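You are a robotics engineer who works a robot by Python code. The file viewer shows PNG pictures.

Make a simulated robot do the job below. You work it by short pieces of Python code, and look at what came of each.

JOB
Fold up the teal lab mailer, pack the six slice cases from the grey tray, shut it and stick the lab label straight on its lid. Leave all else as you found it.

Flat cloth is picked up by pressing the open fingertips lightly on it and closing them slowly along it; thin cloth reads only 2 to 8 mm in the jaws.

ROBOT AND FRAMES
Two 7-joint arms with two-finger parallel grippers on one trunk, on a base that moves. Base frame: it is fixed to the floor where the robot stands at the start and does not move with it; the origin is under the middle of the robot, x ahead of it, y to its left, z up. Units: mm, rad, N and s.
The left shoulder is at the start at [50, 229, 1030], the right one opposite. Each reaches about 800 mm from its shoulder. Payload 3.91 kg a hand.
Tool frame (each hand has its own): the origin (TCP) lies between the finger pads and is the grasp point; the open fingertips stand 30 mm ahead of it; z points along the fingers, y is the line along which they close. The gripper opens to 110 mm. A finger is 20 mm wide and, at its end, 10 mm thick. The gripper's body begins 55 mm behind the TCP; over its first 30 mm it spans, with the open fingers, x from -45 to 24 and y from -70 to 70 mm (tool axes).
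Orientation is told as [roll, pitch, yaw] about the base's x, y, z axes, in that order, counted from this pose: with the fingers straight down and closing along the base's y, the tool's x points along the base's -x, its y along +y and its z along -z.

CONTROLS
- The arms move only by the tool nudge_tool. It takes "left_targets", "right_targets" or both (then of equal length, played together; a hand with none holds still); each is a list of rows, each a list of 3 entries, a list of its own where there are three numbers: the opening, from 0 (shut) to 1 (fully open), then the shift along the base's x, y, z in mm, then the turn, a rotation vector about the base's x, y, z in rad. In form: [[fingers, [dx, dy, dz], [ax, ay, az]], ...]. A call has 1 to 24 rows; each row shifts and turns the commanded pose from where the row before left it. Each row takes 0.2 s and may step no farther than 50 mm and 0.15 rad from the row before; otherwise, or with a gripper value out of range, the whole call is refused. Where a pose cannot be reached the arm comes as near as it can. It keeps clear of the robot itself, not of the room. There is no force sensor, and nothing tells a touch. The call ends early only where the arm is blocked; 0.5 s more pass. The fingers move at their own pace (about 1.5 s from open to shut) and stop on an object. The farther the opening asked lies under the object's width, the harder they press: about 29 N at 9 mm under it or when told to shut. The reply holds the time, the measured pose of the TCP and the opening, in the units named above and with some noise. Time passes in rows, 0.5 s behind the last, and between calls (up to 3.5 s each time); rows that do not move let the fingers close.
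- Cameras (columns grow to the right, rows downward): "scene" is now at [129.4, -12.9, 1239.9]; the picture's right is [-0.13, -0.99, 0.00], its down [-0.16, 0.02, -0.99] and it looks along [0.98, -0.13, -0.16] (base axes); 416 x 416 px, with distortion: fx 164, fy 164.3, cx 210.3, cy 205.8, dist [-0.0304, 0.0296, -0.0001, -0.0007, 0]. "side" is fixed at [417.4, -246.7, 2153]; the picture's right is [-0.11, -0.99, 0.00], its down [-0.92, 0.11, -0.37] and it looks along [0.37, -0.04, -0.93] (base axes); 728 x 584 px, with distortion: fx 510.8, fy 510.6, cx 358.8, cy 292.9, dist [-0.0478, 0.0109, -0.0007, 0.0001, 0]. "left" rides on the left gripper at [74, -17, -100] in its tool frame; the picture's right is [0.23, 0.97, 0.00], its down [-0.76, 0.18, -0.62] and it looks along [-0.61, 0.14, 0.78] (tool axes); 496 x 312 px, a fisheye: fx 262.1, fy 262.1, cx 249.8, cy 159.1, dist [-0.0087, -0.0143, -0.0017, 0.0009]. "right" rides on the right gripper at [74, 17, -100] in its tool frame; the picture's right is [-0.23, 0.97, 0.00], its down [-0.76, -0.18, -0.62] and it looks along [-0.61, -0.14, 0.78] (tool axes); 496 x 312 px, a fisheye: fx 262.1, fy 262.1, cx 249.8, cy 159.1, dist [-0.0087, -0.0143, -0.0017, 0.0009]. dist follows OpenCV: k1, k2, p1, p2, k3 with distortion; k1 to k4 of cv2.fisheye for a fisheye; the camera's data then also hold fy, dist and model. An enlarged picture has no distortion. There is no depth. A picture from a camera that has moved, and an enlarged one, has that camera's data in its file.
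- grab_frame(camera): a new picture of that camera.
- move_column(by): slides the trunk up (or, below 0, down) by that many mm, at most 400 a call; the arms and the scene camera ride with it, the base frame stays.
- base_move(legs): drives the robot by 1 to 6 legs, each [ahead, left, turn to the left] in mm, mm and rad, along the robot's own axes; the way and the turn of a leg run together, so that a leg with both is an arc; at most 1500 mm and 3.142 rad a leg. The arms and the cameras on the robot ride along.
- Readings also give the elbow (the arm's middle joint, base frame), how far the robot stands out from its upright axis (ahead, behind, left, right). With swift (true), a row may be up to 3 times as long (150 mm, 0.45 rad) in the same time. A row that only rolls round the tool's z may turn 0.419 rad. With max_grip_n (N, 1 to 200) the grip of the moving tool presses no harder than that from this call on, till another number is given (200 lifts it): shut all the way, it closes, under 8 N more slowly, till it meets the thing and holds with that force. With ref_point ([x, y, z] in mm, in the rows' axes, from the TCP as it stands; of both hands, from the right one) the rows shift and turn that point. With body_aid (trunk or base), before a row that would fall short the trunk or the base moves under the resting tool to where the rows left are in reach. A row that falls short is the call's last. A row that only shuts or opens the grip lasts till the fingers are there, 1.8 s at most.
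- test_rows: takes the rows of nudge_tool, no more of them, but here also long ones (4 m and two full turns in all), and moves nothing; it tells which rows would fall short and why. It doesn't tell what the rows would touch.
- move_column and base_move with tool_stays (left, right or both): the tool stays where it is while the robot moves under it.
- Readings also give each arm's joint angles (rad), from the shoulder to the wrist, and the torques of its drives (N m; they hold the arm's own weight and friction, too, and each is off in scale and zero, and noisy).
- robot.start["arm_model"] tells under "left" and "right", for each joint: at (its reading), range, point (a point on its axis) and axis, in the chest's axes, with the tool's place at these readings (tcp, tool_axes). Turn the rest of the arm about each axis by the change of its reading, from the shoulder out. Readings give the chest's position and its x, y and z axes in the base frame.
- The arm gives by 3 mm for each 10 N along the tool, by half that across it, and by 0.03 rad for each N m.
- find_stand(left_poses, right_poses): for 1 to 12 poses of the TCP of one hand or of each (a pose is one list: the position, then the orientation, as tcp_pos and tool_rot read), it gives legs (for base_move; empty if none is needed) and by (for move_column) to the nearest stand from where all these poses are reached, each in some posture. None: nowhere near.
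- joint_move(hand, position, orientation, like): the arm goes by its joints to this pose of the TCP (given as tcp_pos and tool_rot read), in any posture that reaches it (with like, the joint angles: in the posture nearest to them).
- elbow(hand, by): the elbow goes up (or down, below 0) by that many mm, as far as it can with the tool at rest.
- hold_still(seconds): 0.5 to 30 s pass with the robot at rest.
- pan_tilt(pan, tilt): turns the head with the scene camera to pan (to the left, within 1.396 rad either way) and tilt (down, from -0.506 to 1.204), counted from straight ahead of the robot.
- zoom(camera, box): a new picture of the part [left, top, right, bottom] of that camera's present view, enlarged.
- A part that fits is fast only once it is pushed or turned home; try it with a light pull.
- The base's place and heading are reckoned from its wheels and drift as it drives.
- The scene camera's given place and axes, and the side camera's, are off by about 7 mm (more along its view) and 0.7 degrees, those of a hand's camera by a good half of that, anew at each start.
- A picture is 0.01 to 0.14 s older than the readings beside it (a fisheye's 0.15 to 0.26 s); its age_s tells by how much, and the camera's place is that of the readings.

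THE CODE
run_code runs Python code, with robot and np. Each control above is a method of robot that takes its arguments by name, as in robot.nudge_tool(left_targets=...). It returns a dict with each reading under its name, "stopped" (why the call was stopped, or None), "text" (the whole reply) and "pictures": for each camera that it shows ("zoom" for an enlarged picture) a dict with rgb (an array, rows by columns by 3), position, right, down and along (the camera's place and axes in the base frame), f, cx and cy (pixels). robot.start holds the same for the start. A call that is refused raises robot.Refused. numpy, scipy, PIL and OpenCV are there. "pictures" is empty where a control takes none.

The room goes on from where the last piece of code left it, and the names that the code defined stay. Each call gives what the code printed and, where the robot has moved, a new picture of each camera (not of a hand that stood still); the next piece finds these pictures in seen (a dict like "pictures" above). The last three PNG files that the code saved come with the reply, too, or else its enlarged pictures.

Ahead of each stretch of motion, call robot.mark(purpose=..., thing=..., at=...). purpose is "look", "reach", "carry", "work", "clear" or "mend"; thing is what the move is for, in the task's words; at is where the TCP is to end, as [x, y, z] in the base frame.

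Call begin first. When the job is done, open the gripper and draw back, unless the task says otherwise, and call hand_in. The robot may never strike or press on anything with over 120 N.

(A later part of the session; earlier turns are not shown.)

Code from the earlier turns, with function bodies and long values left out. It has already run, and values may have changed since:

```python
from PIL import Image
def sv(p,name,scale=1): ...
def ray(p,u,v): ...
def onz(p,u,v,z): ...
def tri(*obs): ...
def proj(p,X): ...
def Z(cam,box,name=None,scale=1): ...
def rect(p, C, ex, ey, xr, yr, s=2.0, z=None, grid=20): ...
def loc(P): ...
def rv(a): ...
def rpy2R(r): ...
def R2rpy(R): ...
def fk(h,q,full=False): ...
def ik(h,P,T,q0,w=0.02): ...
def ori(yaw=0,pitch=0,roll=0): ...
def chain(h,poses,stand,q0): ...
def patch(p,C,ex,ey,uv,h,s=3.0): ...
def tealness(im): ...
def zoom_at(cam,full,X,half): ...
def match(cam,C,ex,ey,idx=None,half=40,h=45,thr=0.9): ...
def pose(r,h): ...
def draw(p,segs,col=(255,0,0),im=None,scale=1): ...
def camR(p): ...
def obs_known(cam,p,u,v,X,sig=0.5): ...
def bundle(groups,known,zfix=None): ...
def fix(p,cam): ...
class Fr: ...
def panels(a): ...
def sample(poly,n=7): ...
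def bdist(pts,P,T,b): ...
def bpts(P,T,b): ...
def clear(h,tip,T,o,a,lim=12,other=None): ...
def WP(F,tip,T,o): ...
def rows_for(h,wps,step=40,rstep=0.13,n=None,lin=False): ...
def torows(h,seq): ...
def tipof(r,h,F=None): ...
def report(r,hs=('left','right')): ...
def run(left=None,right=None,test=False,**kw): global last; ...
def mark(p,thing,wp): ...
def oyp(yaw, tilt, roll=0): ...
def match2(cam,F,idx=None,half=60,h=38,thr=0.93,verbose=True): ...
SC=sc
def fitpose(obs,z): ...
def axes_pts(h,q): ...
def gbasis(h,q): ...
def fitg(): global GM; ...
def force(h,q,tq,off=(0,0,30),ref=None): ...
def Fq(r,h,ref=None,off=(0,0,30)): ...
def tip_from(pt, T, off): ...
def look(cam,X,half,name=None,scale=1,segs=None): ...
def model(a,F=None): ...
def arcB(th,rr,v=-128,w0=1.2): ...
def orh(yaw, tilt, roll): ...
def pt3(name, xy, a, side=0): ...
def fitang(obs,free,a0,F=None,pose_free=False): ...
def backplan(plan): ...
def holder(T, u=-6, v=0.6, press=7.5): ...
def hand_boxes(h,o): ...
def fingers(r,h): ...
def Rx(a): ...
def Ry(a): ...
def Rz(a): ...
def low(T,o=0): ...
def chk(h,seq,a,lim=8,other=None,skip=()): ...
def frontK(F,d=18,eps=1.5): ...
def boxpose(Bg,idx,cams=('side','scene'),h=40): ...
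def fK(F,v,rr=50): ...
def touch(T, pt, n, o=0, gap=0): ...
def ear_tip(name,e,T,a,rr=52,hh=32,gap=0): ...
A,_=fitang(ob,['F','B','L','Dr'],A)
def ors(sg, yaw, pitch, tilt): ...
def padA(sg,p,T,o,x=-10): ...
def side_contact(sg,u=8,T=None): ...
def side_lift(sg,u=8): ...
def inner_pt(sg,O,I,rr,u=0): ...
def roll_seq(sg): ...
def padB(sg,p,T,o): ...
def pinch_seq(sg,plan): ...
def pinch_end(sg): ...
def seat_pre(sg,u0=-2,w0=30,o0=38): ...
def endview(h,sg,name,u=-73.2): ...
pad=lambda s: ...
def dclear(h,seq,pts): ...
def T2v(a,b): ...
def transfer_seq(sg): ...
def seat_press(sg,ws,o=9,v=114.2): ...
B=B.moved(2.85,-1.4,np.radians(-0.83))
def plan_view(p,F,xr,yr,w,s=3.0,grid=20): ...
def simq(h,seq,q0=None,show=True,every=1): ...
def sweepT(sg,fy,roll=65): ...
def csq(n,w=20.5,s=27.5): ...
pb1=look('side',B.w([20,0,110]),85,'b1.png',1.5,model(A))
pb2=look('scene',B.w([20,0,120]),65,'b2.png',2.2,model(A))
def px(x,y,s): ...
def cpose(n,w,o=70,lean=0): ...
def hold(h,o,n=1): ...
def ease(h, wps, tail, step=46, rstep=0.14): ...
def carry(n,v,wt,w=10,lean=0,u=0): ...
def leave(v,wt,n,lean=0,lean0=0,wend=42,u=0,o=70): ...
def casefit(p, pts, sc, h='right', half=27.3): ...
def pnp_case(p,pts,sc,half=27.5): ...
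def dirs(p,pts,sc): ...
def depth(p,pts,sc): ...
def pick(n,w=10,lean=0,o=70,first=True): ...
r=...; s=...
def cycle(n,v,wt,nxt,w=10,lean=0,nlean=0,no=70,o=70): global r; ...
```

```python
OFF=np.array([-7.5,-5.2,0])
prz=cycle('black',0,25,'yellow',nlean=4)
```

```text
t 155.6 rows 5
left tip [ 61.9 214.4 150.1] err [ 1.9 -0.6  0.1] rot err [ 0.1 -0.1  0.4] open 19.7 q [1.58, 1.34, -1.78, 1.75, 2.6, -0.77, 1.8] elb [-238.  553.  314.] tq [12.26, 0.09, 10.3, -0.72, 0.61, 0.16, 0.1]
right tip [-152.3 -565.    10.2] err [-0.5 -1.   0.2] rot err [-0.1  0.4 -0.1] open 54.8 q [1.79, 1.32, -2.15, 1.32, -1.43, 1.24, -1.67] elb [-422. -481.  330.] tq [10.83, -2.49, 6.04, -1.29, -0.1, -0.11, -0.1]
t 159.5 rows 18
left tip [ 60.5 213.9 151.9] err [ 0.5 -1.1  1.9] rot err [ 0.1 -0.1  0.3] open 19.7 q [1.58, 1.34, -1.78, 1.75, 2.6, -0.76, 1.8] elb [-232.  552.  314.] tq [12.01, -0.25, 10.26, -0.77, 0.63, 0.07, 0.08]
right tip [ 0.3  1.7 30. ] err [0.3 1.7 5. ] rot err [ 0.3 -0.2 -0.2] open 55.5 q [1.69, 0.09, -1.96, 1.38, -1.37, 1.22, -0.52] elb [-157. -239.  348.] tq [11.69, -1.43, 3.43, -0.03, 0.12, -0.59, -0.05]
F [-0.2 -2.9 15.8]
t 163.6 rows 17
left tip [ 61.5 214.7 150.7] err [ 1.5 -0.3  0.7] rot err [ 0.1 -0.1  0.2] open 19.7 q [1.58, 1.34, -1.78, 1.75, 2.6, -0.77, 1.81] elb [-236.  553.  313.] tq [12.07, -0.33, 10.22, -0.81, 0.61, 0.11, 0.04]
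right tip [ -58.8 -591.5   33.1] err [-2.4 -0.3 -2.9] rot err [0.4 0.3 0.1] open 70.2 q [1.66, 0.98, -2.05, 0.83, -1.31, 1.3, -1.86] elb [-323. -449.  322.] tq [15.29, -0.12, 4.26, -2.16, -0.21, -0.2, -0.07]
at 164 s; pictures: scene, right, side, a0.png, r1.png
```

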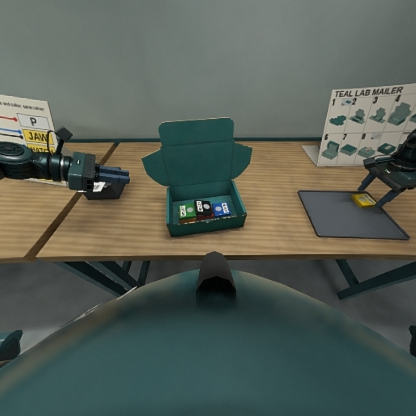

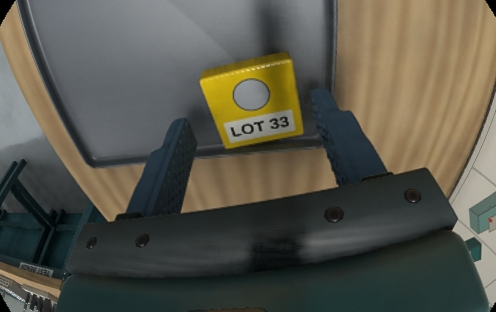

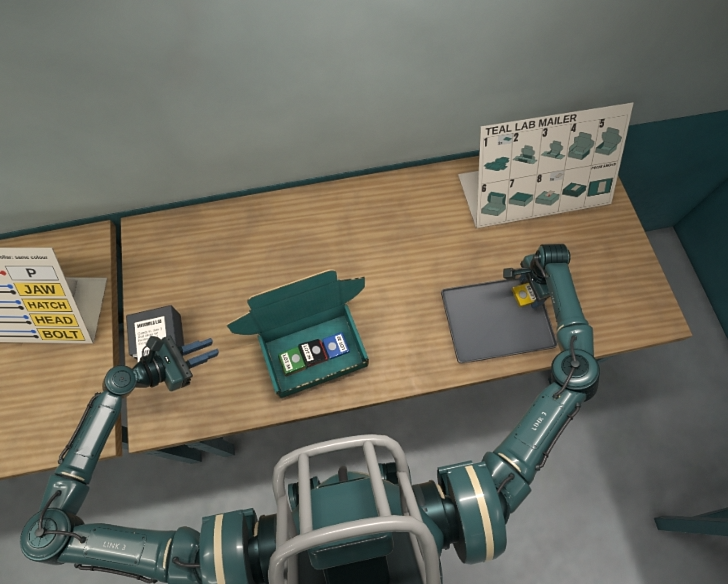

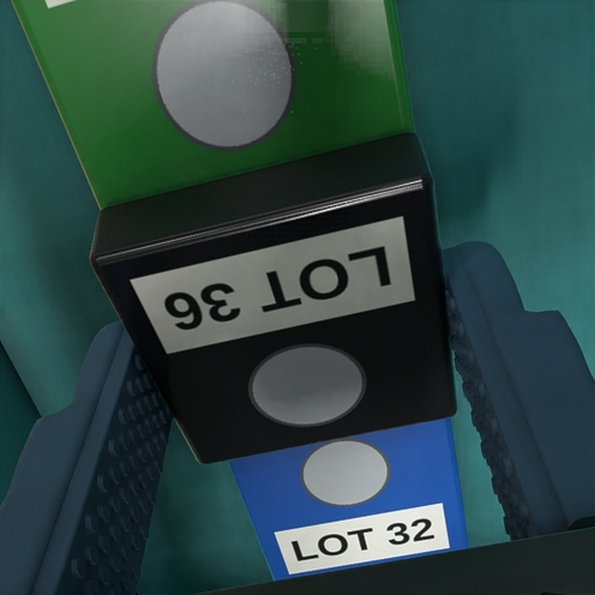

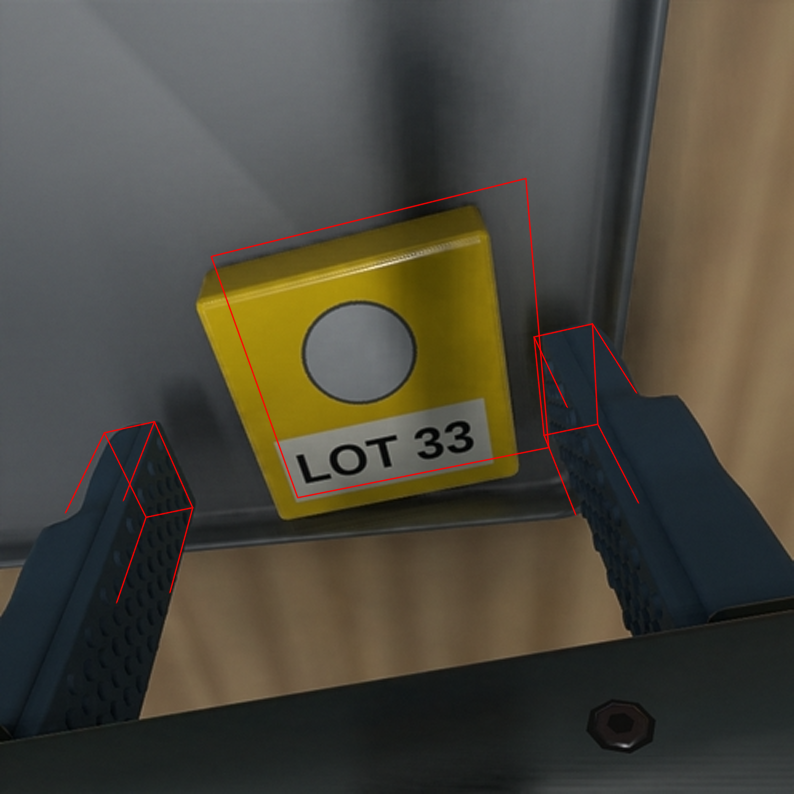

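```python
p1=look('scene',B.w([0,0,30]),34,'s1.png',2.4)
p2=look('side',B.w([0,0,30]),55)
Image.fromarray(plan_view(p2,B,(-80,80),(-120,120),35,4.0,10)).save('b1.png')
Image.fromarray(plan_view(p1,B,(-80,80),(-120,120),35,4.0,10)).save('b2.png')
```

```text
at 164 s; pictures: s1.png, b1.png, b2.png
```

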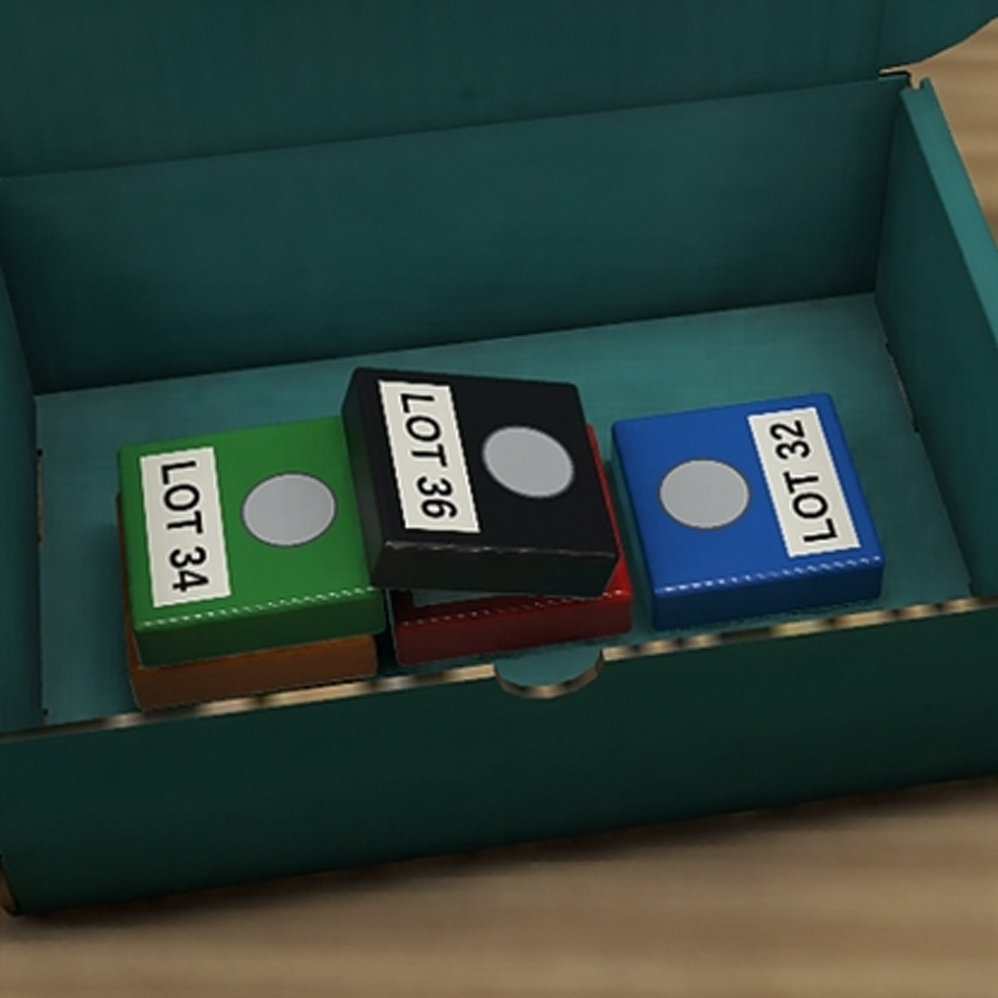

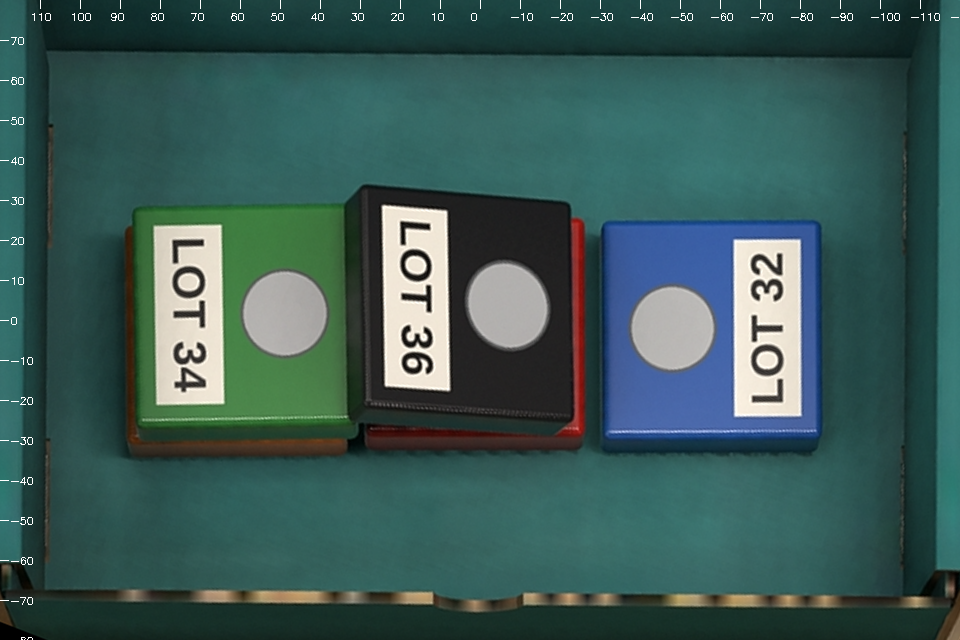

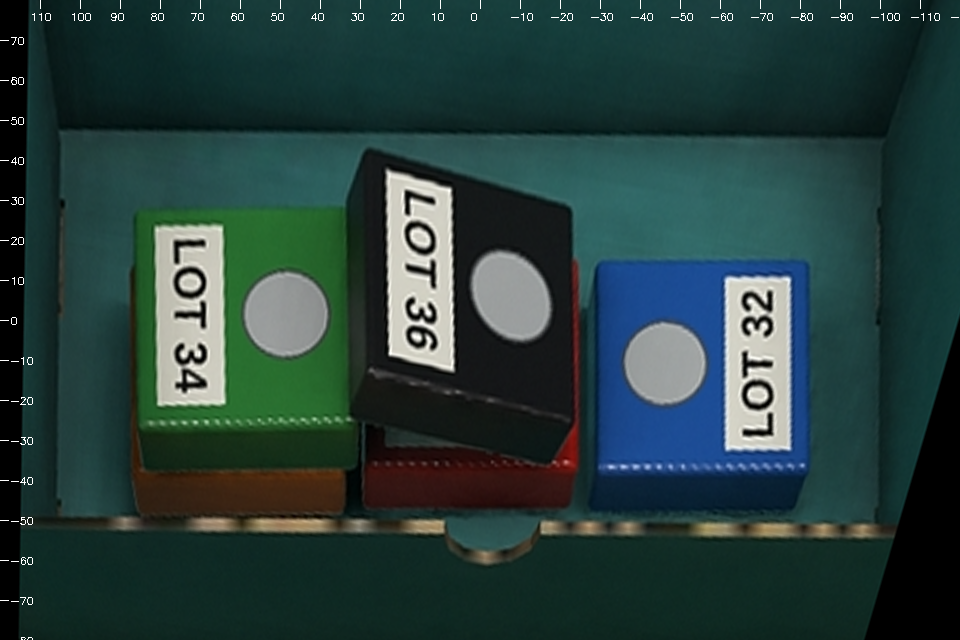

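```python
OFF=np.array([-7.5,-5.5,0])
cycle('yellow',-62.5,26.3,None,w=13,lean=4)
look('scene',B.w([0,0,30]),34,'s1.png',2.2)
```

```text
t 165.0 rows 5
left tip [ 61.4 214.6 150.6] err [ 1.4 -0.4  0.6] rot err [ 0.1 -0.1  0.2] open 19.7 q [1.57, 1.34, -1.78, 1.74, 2.61, -0.76, 1.79] elb [-233.  553.  315.] tq [12.58, 0.63, 10.41, -0.67, 0.61, 0.08, 0.07]
right tip [ -59.4 -591.7   11.3] err [-2.9 -0.2 -1.7] rot err [0.2 0.1 0.1] open 54.8 q [1.6, 0.96, -2.05, 0.8, -1.3, 1.24, -1.86] elb [-314. -450.  318.] tq [14.8, 0.09, 4.49, -2.05, -0.07, -0.15, -0.15]
t 169.0 rows 19
left tip [ 61.4 214.6 150.7] err [ 1.4 -0.4  0.7] rot err [ 0.1 -0.1  0.2] open 19.7 q [1.56, 1.33, -1.78, 1.74, 2.61, -0.76, 1.78] elb [-232.  554.  316.] tq [11.95, 0.13, 10.37, -0.59, 0.65, 0.11, 0.06]
right tip [ -0.5 -61.8  26.9] err [-0.5  0.7  0.6] rot err [ 0.1  0.2 -0.4] open 54.8 q [1.69, 0.21, -1.99, 1.45, -1.43, 1.26, -0.55] elb [-166. -276.  352.] tq [15.18, 1.03, 5.4, -1.43, -0.23, -0.21, -0.16]
F [-1.6 -0.1  7.7]
at 169 s; pictures: scene, right, side, a0.png, s1.png
```

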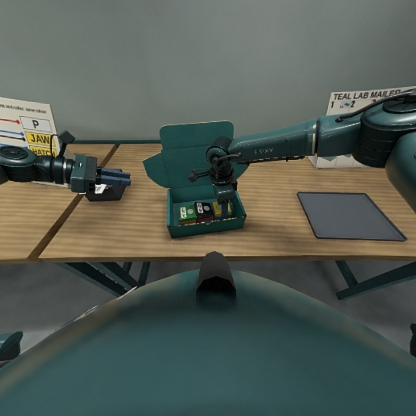

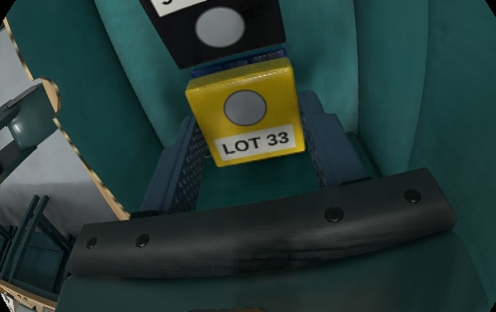

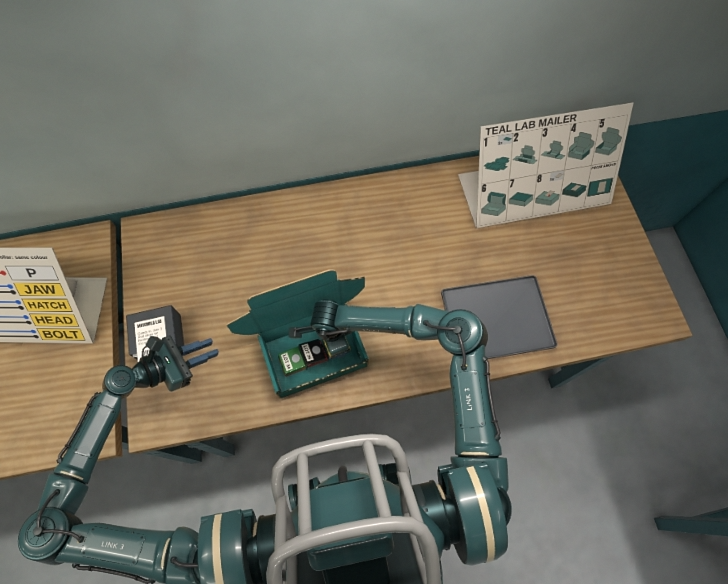

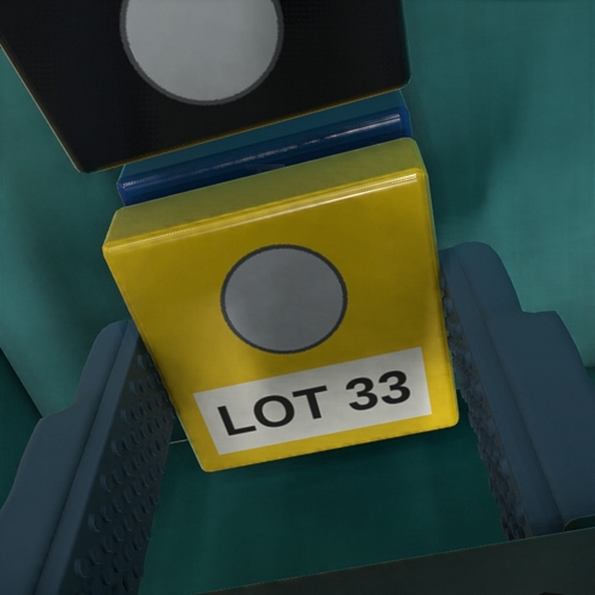

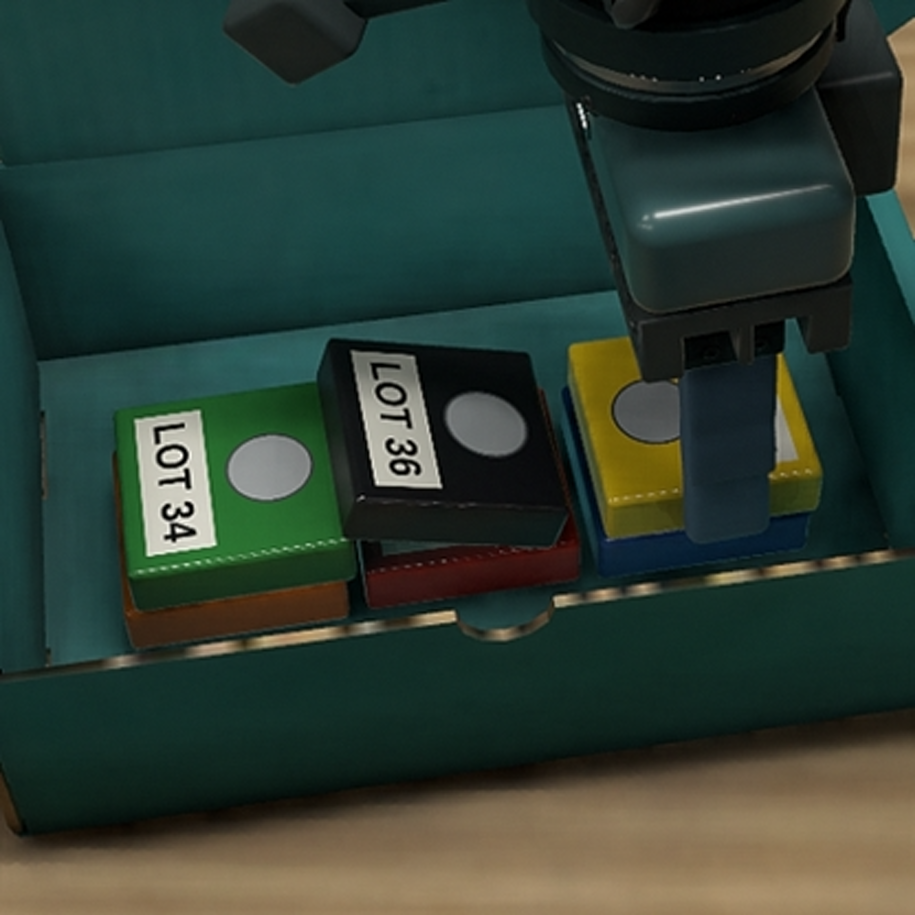

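```python
def Tr(a): return ori(-90,0,a)
s=[WP(B,(0,-62.5,26.3),Tr(-4),72)]*2+[WP(B,(0.3,-42,30),Tr(1),72),WP(B,(0.5,-15,33),Tr(7),72),WP(B,(0.8,4,33.5),Tr(12),72),WP(B,(0.8,4.5,33.5),Tr(12),72)]+[WP(B,(0.8,4.5,33.5),Tr(12),49)]*2
chk('right',s,A,6)
mark('mend','black slice case',s[-1]); r=run(None,s)
sv(robot.zoom(camera='right',box=[160,30,340,200])['pictures']['zoom'],'a0.png',1.2)
if 50<r['right_opening']<57:
    s=[WP(B,(0.8,1,35.5),Tr(12),49),WP(B,(0.8,-2.5,34.5),Tr(10),49),WP(B,(0.8,-2.7,30.5),Tr(3),49),WP(B,(0.8,-2.2,26.5),Tr(-4.5),49),WP(B,(0.8,-2.2,25.5),Tr(-4.5),49)]
    mark('mend','black slice case',s[-1]); r=run(None,s); print('F',Fq(r,'right'))
look('scene',B.w([0,0,30]),34,'s1.png',2.2)
```

```text
t 171.8 rows 8
left tip [ 61.4 214.6 150.6] err [ 1.4 -0.4  0.6] rot err [ 0.1 -0.1  0.2] open 19.7 q [1.56, 1.33, -1.78, 1.74, 2.61, -0.76, 1.78] elb [-232.  554.  316.] tq [12.47, 0.29, 10.37, -0.74, 0.61, 0.11, 0.09]
right tip [ 1.   3.7 34.8] err [ 0.2 -0.8  1.3] rot err [-0.3  0.  -0.1] open 55.1 q [1.62, 0.22, -1.87, 1.44, -1.37, 1.12, -0.59] elb [-169. -280.  330.] tq [16.69, 0.17, 6.3, -0.78, -0.01, -0.26, -0.08]
t 173.1 rows 5
left tip [ 61.3 214.7 151. ] err [ 1.3 -0.3  1. ] rot err [ 0.1 -0.1  0.2] open 19.7 q [1.58, 1.34, -1.78, 1.75, 2.6, -0.76, 1.8] elb [-236.  552.  316.] tq [11.53, -0.2, 10.11, -0.69, 0.63, 0.13, 0.02]
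right tip [ 0.7 -1.8 28.1] err [-0.1  0.4  2.6] rot err [-0.2  0.  -0.2] open 55.1 q [1.69, 0.03, -1.98, 1.33, -1.39, 1.28, -0.5] elb [-154. -219.  349.] tq [14.39, 0.85, 4.81, -1.26, 0.04, 0.05, -0.1]
F [-0.   0.6  8.1]
at 173 s; pictures: scene, right, side, a0.png, s1.png
```

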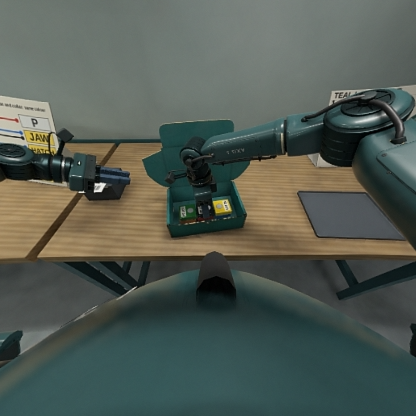

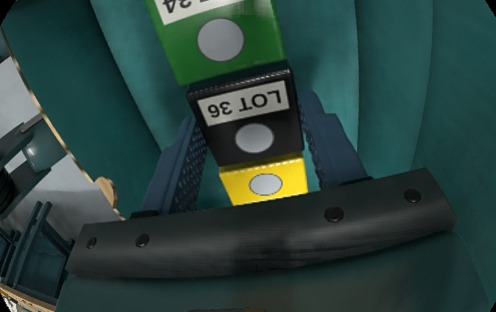

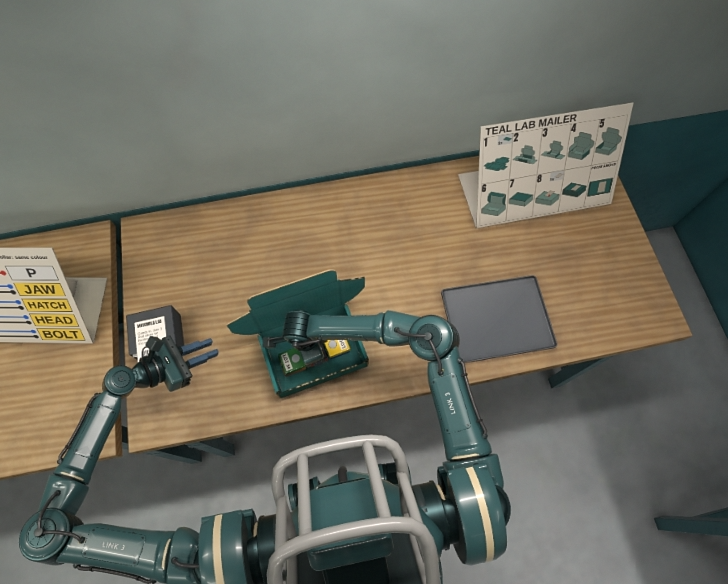

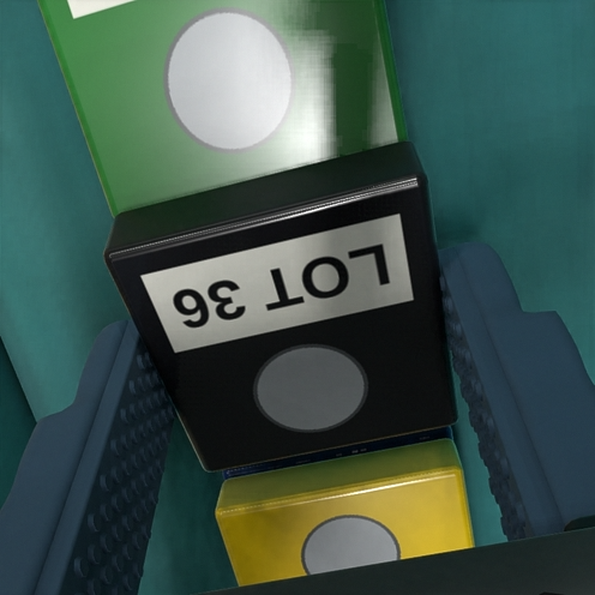

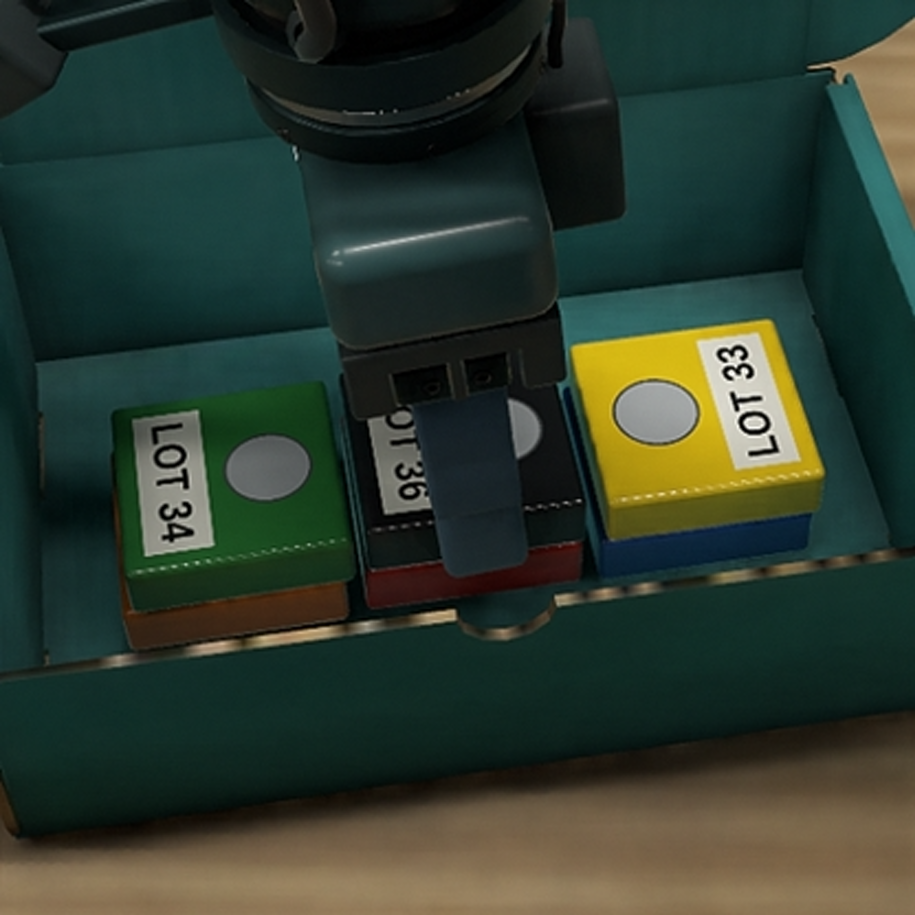

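```python
feat={'Dl_top':((21,361),(30,272)),'Dl_low':((58,416),(68,380)),'Dr_top':((902,56),(806,199)),'Dr_low':((902,119),(785,305)),'lidTL':((168,274),(164,194)),'lidTR':((742,75),(679,147)),'notchL':((611,707),(470,704)),'notchR':((665,685),(521,696)),'botL':((372,835),(244,826)),'botR':((926,626),(742,748))}
for k,(a,b) in feat.items():
    X=tri((pb1,*px(*a,1.5)),(pb2,*px(*b,2.2))); X=X[0] if isinstance(X,tuple) else X
    print(k,B.l(X))
for k,(n,xy) in {'Dl_top':('Dl',(263,165.3)),'Dl_low':('Dl',(209,165.3)),'lidTL':('L',(290,105.5)),'notch':('F',(-144.6,0))}.items(): print('model',k,pt3(n,xy,A))
```

```text
Dl_top [ 87.1 167.8 192.5]
Dl_low [ 83.1 167.8 138.9]
Dr_top [  84.3 -169.4  192.1]
Dr_low [  81.5 -168.9  137.8]
lidTL [ 88.1 106.7 220.9]
lidTR [  86.3 -108.   221.4]
notchL [-79.   11.7  73.5]
notchR [-78.3 -10.2  73. ]
botL [-76.4 117.4   0.7]
botR [ -77.5 -118.2    3.1]
model Dl_top [ 84.1 168.  192.4]
model Dl_low [ 82.2 168.  137.5]
model lidTL [ 85.1 107.2 219.8]
model notch [-78.7   0.   72.2]
at 173 s; pictures: none, as the robot has not moved
```

```python
B=B.moved(0.8,-0.4,np.radians(-0.37)); A['L']=0.4; A['Dl']=0; A['Dr']=0; A['T']=0
def flap_wp(sg,th,gap=0,roll=62,o=None):
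    nm='Dl' if sg>0 else 'Dr'; a=dict(A); a[nm]=th
    fy=np.interp(th,[0,50,90],[10,8,0]); T=sweepT(sg,fy,roll); back=-sg*T[:,1]
    d=52 if th<=90 else 42
    c=pt3(nm,(145+78/SC,sg*(105.5+d/SC)),a,-0.8); n=pt3(nm,(222,sg*150),a,-1)-pt3(nm,(222,sg*150),a,0); n/=np.linalg.norm(n)
    if o is None: o=float(np.interp(th,[0,60,90],[30,44,50])) if th<=90 else float(min(50,np.interp(th,[90,125,135],[91.5,86,85])-c[0]))
    k=o/2+(9 if th<=90 else 0.5)
    return WP(B,c+gap*n-9*T[:,0]+k*back,T,o)
for th in (0,20,45,70,90,100,120,135,140):
    w=flap_wp(1,th); tp=B.l(w[0]+30*w[1][:,2]); print(th,tp,round(w[2],1),clear('left',tp,B.R.T@w[1],w[2],dict(A,Dl=th),5))
RH=[WP(B,(0,-2,25.5),Tr(-4.5),78)]*2+[WP(B,(0,-35,23),Tr(-2),80),WP(B,(0,-66,16),Tr(0),80),WP(B,(0,-73,6),Tr(0),80),WP(B,(0,-73,-1),Tr(0),80),WP(B,(0,-73,-4.5),Tr(0),80)]
w0=flap_wp(1,0,gap=8); t0=B.l(w0[0]+30*w0[1][:,2])
LA=rows_for('left',[WP(B,(105,205,146),sweepT(1,11,62),27),WP(B,t0+[2,22,1],sweepT(1,10,62),30),w0],step=24)
print(len(LA)); chk('left',LA,A,5); chk('right',RH,A,5)
ths=[0,10,24,39,54,69,83,97,111,124,135]
LS=[flap_wp(1,t) for t in ths]
chk('left',LS,lambda i:dict(A,Dl=ths[i]),-1,other=('right',[RH[-1]]))
simq('left',LA+LS,every=3)
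```

```text
0 [107.6 167.5 142.5] 30.0 ['fA-Dl -3']
20 [ 92.2 164.9 143.3] 34.7 ['fA-Dl -1']
45 [ 75.9 153.2 144.1] 40.5 ['fA-Dl -1']
70 [ 66.7 132.6 144.7] 46.0 ['fA-Dl -1']
90 [ 65.5 112.6 144.9] 50.0 ['fA-Dl -1']
100 [ 66.4 105.3 144.4] 48.0 ['fA-Dl -0']
120 [ 67.2  91.5 144.2] 40.2 ['fA-Dl -0', 'fB-L 2', 'fB-Dl 2', 'fB2-L 3', 'fB2-Dl 3']
135 [ 69.5  82.6 143.9] 32.0 ['fA-Dl -0', 'fB-L 0', 'fB-Dl 1', 'fB2-L -0', 'fB2-Dl -0']
140 [ 70.8  80.  143.8] 29.4 ['fA-Dl -0', 'fB-L 0', 'fB-Dl 1', 'fB2-L -0', 'fB2-Dl -0']
4
left 3 [116. 168. 142.] ['fA-Dl 5']
right 4 [  0. -73.   6.] ['fA-base 3', 'fB-base 3']
right 5 [  0. -73.  -1.] ['fA-base -3', 'fA-table -1.0', 'fB-base -3', 'fB-table -1.0']
right 6 [  0. -73.  -4.] ['fA-base -3', 'fA-table -4.5', 'fB-base -3', 'fB-table -4.5']
left 0 [108. 168. 142.] ['fA-Dl -3']
left 1 [100. 167. 143.] ['fA-Dl -1']
left 2 [ 89. 164. 143.] ['fA-Dl -1']
0 [ 81. 211. 149.] [1.55, 1.26, -1.77, 1.64, 2.64, -0.8, 1.76] e 0.0 0.000 wr 445 elb [ 439.  289. 1173.]
3 [116. 168. 142.] [1.53, 1.08, -1.76, 1.5, 2.67, -0.79, 1.75] e 0.0 0.000 wr 475 elb [ 491.  267. 1169.]
6 [ 89. 164. 143.] [1.55, 1.14, -1.77, 1.61, 2.64, -0.75, 1.77] e 0.0 0.000 wr 451 elb [ 476.  275. 1172.]
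9 [ 67. 134. 145.] [1.55, 1.1, -1.78, 1.66, 2.63, -0.75, 1.78] e 0.0 0.000 wr 441 elb [ 486.  270. 1172.]
12 [ 67.  98. 144.] [1.54, 0.99, -1.77, 1.61, 2.64, -0.77, 1.77] e 0.0 0.000 wr 452 elb [ 515.  254. 1171.]
14 [ 69.  83. 144.] [1.55, 0.95, -1.77, 1.6, 2.63, -0.75, 1.79] e 0.0 0.000 wr 455 elb [ 525.  247. 1171.]
at 173 s; pictures: none, as the robot has not moved
```

```python
LA=rows_for('left',[WP(B,(105,205,146),sweepT(1,11,62),27),WP(B,t0+[2,22,1],sweepT(1,10,62),30),w0],n=7)
mark('reach','left dust flap of the mailer',LA[-1]); r=run(LA,RH); print('F',Fq(r,'right'))
look('side',B.w([50,90,130]),62,'b1.png',1.3,model(A)+fingers(r,'left'))
look('scene',B.w([50,90,130]),50,'b2.png',2.2,model(A)+fingers(r,'left'))
```

```text
t 176.0 rows 7
left tip [117.5 170.3 141.5] err [ 1.9  2.8 -0.6] rot err [-0.  -0.3  0.1] open 30.2 q [1.35, 1.08, -1.5, 1.48, 2.51, -0.84, 1.84] elb [-179.  504.  285.] tq [15.54, 1.4, 10.76, -0.58, 0.63, 0.08, 0.04]
right tip [  1.1 -72.5   5.9] err [ 1.1  0.5 10.4] rot err [-0.  -0.1 -0.1] open 79.6 q [1.66, 0.26, -2.01, 1.45, -1.42, 1.17, -0.6] elb [-174. -289.  340.] tq [9.21, -0.57, 2.16, -0.49, -0.12, -0.71, -0.08]
F [-2.  -2.5 21.8]
at 176 s; pictures: scene, right, left, side, b1.png, b2.png
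```

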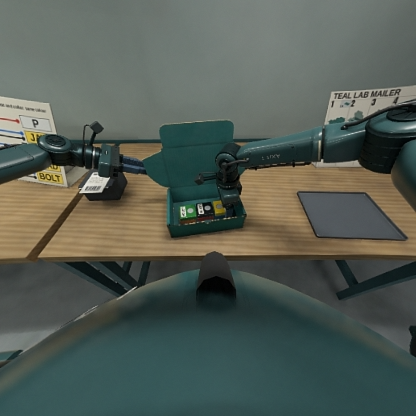

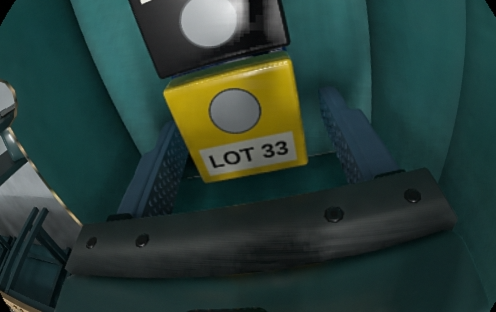

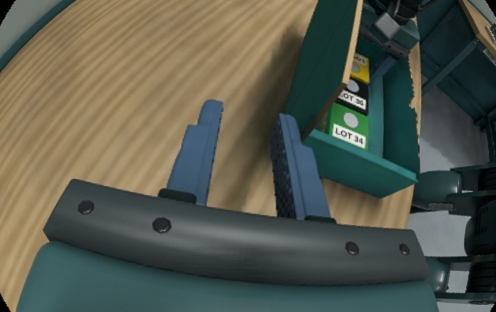

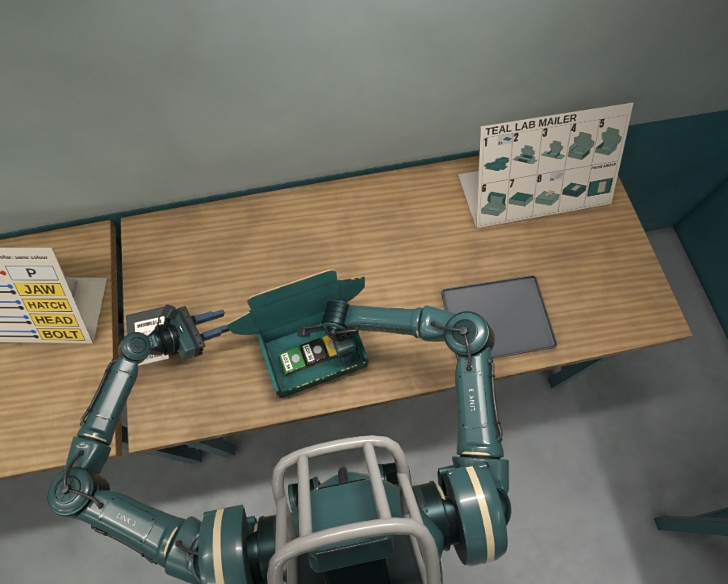

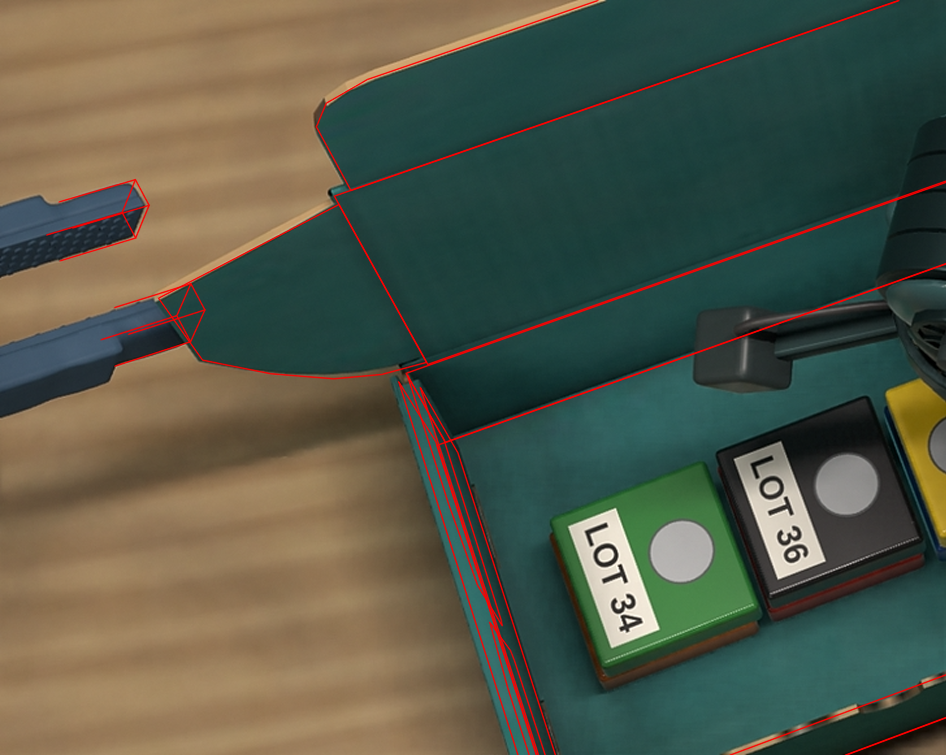

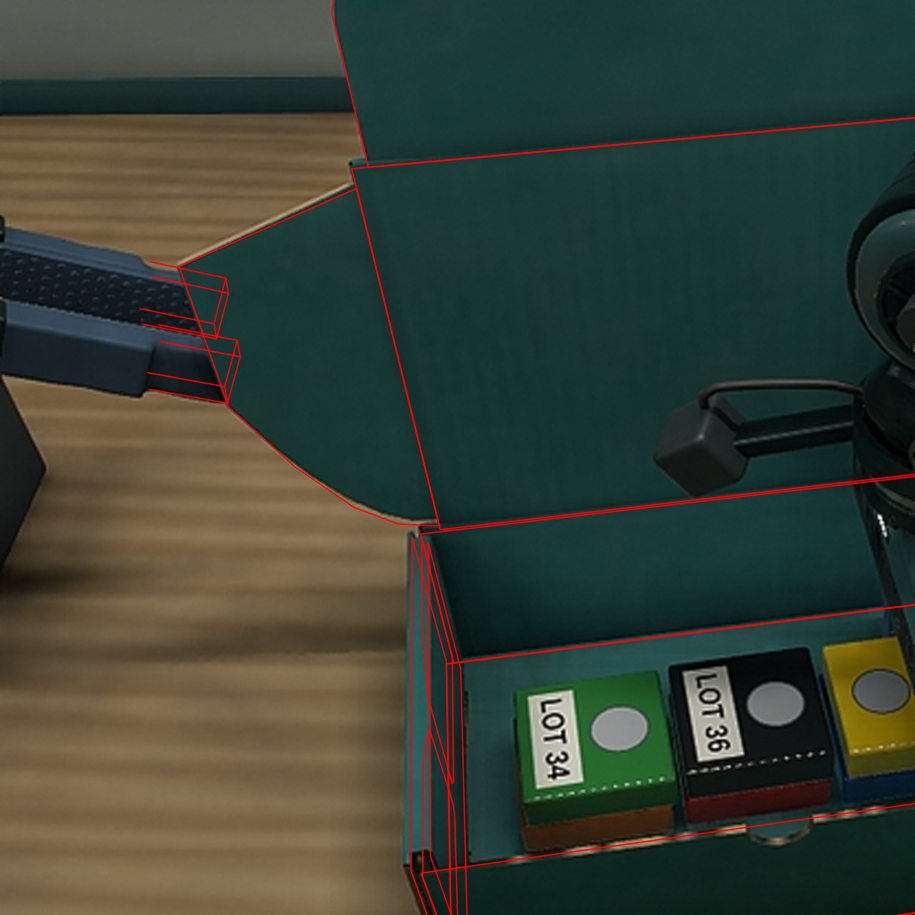

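```python
def shift(wp,d): return (wp[0]+B.R@np.array(d,float),wp[1],wp[2])
ths=[0,12,26,41,56,71,85,99,112,124,132]
LS=[shift(flap_wp(1,t),(0,np.interp(t,[0,70,130],[-4.5,-2.5,-1.5]),0)) for t in ths]
mark('work','left dust flap of the mailer',LS[-1]); r=run(LS,None)
pa=look('side',B.w([50,70,150]),62,'b1.png',1.3,model(dict(A,Dl=132))+fingers(r,'left'))
pb=look('scene',B.w([50,70,150]),50,'b2.png',2.2,model(dict(A,Dl=132))+fingers(r,'left'))
```

```text
t 178.5 rows 11
left tip [ 67.9  84.2 142.1] err [-1.   1.5 -1.9] rot err [-0.2 -0.1 -0.3] open 34.2 q [1.35, 0.96, -1.51, 1.58, 2.45, -0.81, 1.88] elb [-150.  479.  284.] tq [17.38, 0.2, 10.79, -0.51, 0.6, 0.53, 0.16]
right tip [  1.2 -72.6   6. ] err [ 1.2  0.4 10.5] rot err [-0.  -0.1 -0.1] open 79.6 q [1.65, 0.26, -2.02, 1.45, -1.43, 1.16, -0.6] elb [-171. -290.  342.] tq [9.01, -0.9, 2.23, -0.33, 0.02, -0.64, -0.12]
at 179 s; pictures: scene, left, side, b1.png, b2.png
```

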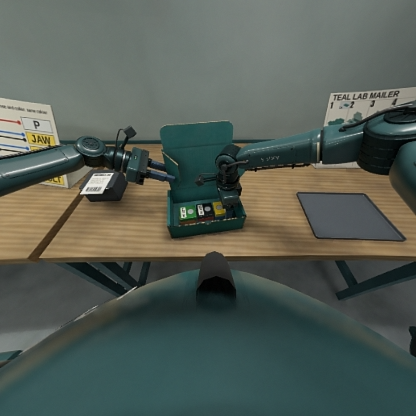

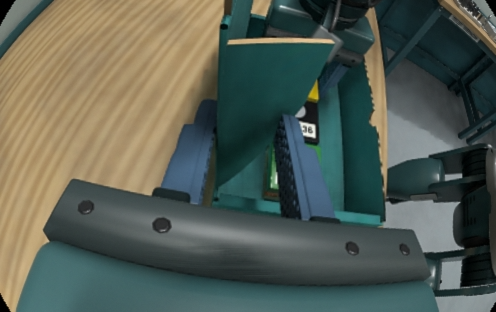

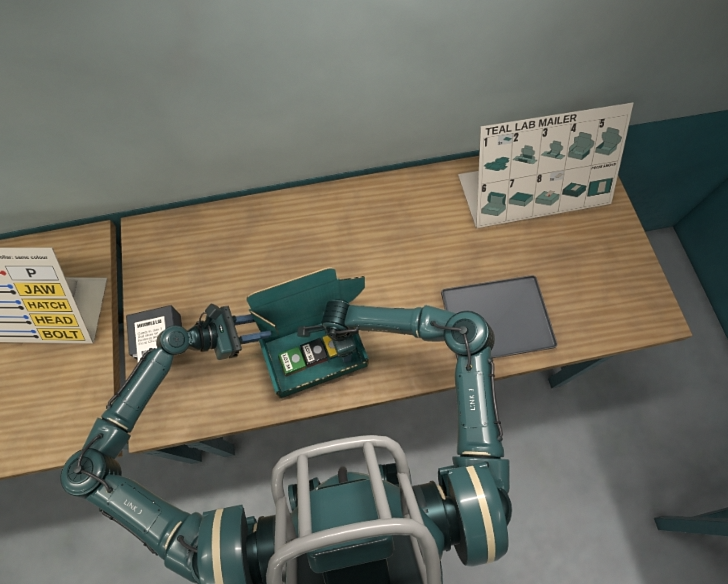

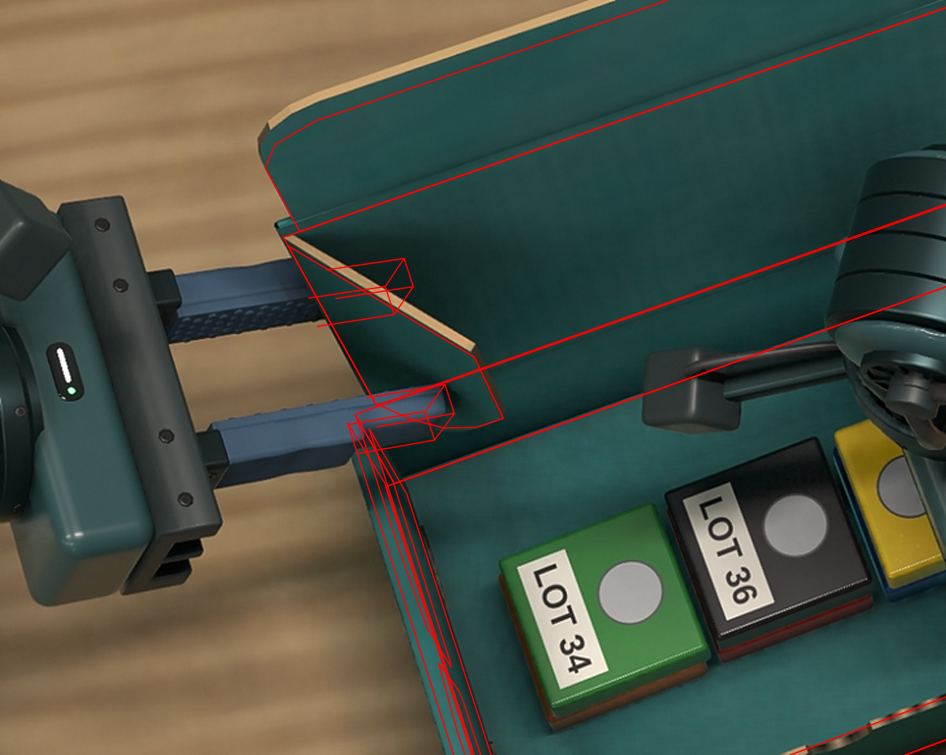

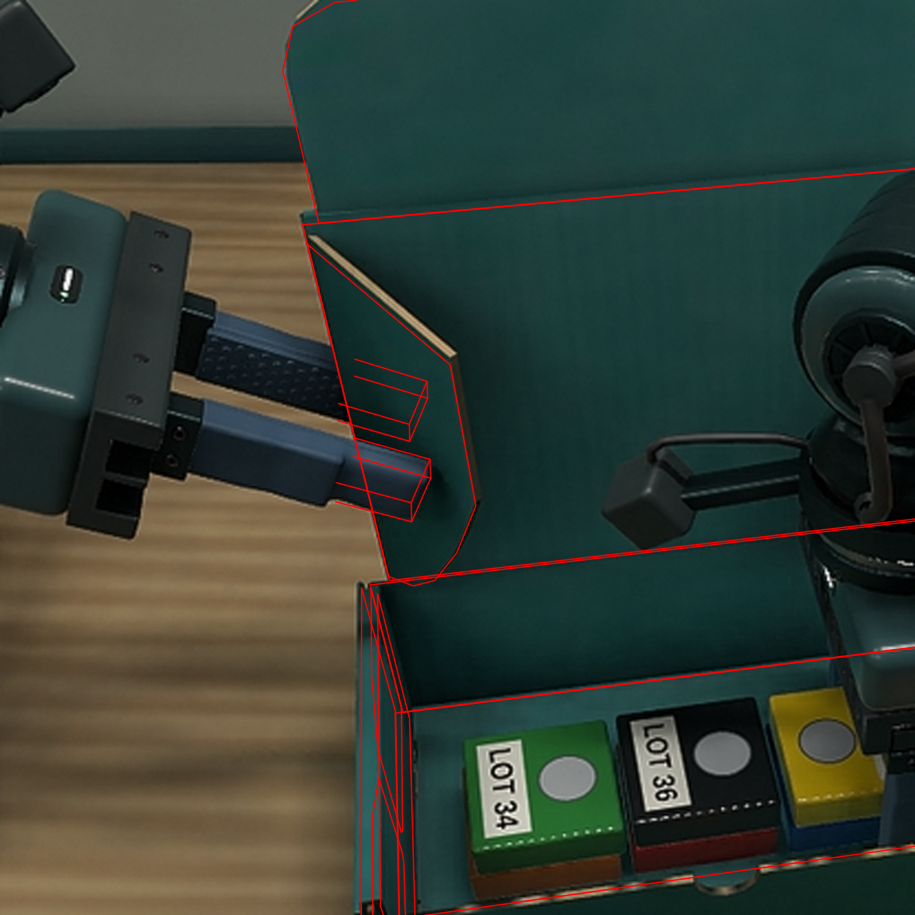

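```python
LS=[shift(flap_wp(1,139),(0,-1.5,0))]*2
mark('work','left dust flap of the mailer',LS[-1]); r=run(LS,None)
pa=look('side',B.w([50,70,150]),62,'b0.png',1.3,model(dict(A,Dl=139)))
LS=[flap_wp(1,122),flap_wp(1,100),WP(B,(58,128,146),sweepT(1,0,61),50),WP(B,(40,150,148),sweepT(1,0,58),54)]
mark('clear','left dust flap of the mailer',LS[-1]); r=run(LS,None)
pa=look('side',B.w([50,70,150]),62,'b1.png',1.3,model(dict(A,Dl=93))+fingers(r,'left'))
pb=look('scene',B.w([50,70,150]),50,'b2.png',2.2,model(dict(A,Dl=93))+fingers(r,'left'))
```

```text
t 179.3 rows 2
left tip [ 69.7  80.7 141.1] err [-0.8  1.6 -2.7] rot err [-0.3 -0.1 -0.2] open 30.8 q [1.35, 0.94, -1.51, 1.58, 2.45, -0.8, 1.89] elb [-145.  477.  282.] tq [16.97, 0.29, 11.04, 0.0, 0.64, 0.49, 0.09]
right tip [  1.2 -72.6   6. ] err [ 1.2  0.4 10.5] rot err [-0.  -0.1 -0.1] open 79.6 q [1.65, 0.26, -2.02, 1.45, -1.43, 1.16, -0.6] elb [-171. -290.  342.] tq [9.1, -0.85, 2.21, -0.22, 0.01, -0.69, -0.11]
t 180.6 rows 4
left tip [ 42.3 148.7 146.6] err [ 2.3 -1.3 -1.4] rot err [ 0.1 -0.2  0.2] open 53.6 q [1.48, 1.16, -1.61, 1.72, 2.44, -0.88, 1.91] elb [-192.  521.  301.] tq [14.52, 1.26, 10.55, -0.51, 0.63, 0.12, 0.08]
right tip [  1.2 -72.5   6. ] err [ 1.2  0.5 10.5] rot err [-0.  -0.1 -0.1] open 79.6 q [1.67, 0.26, -2.01, 1.46, -1.42, 1.18, -0.6] elb [-171. -292.  338.] tq [9.73, 0.2, 1.96, -0.62, -0.31, -0.79, -0.06]
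at 181 s; pictures: scene, left, side, b0.png, b1.png, b2.png
```

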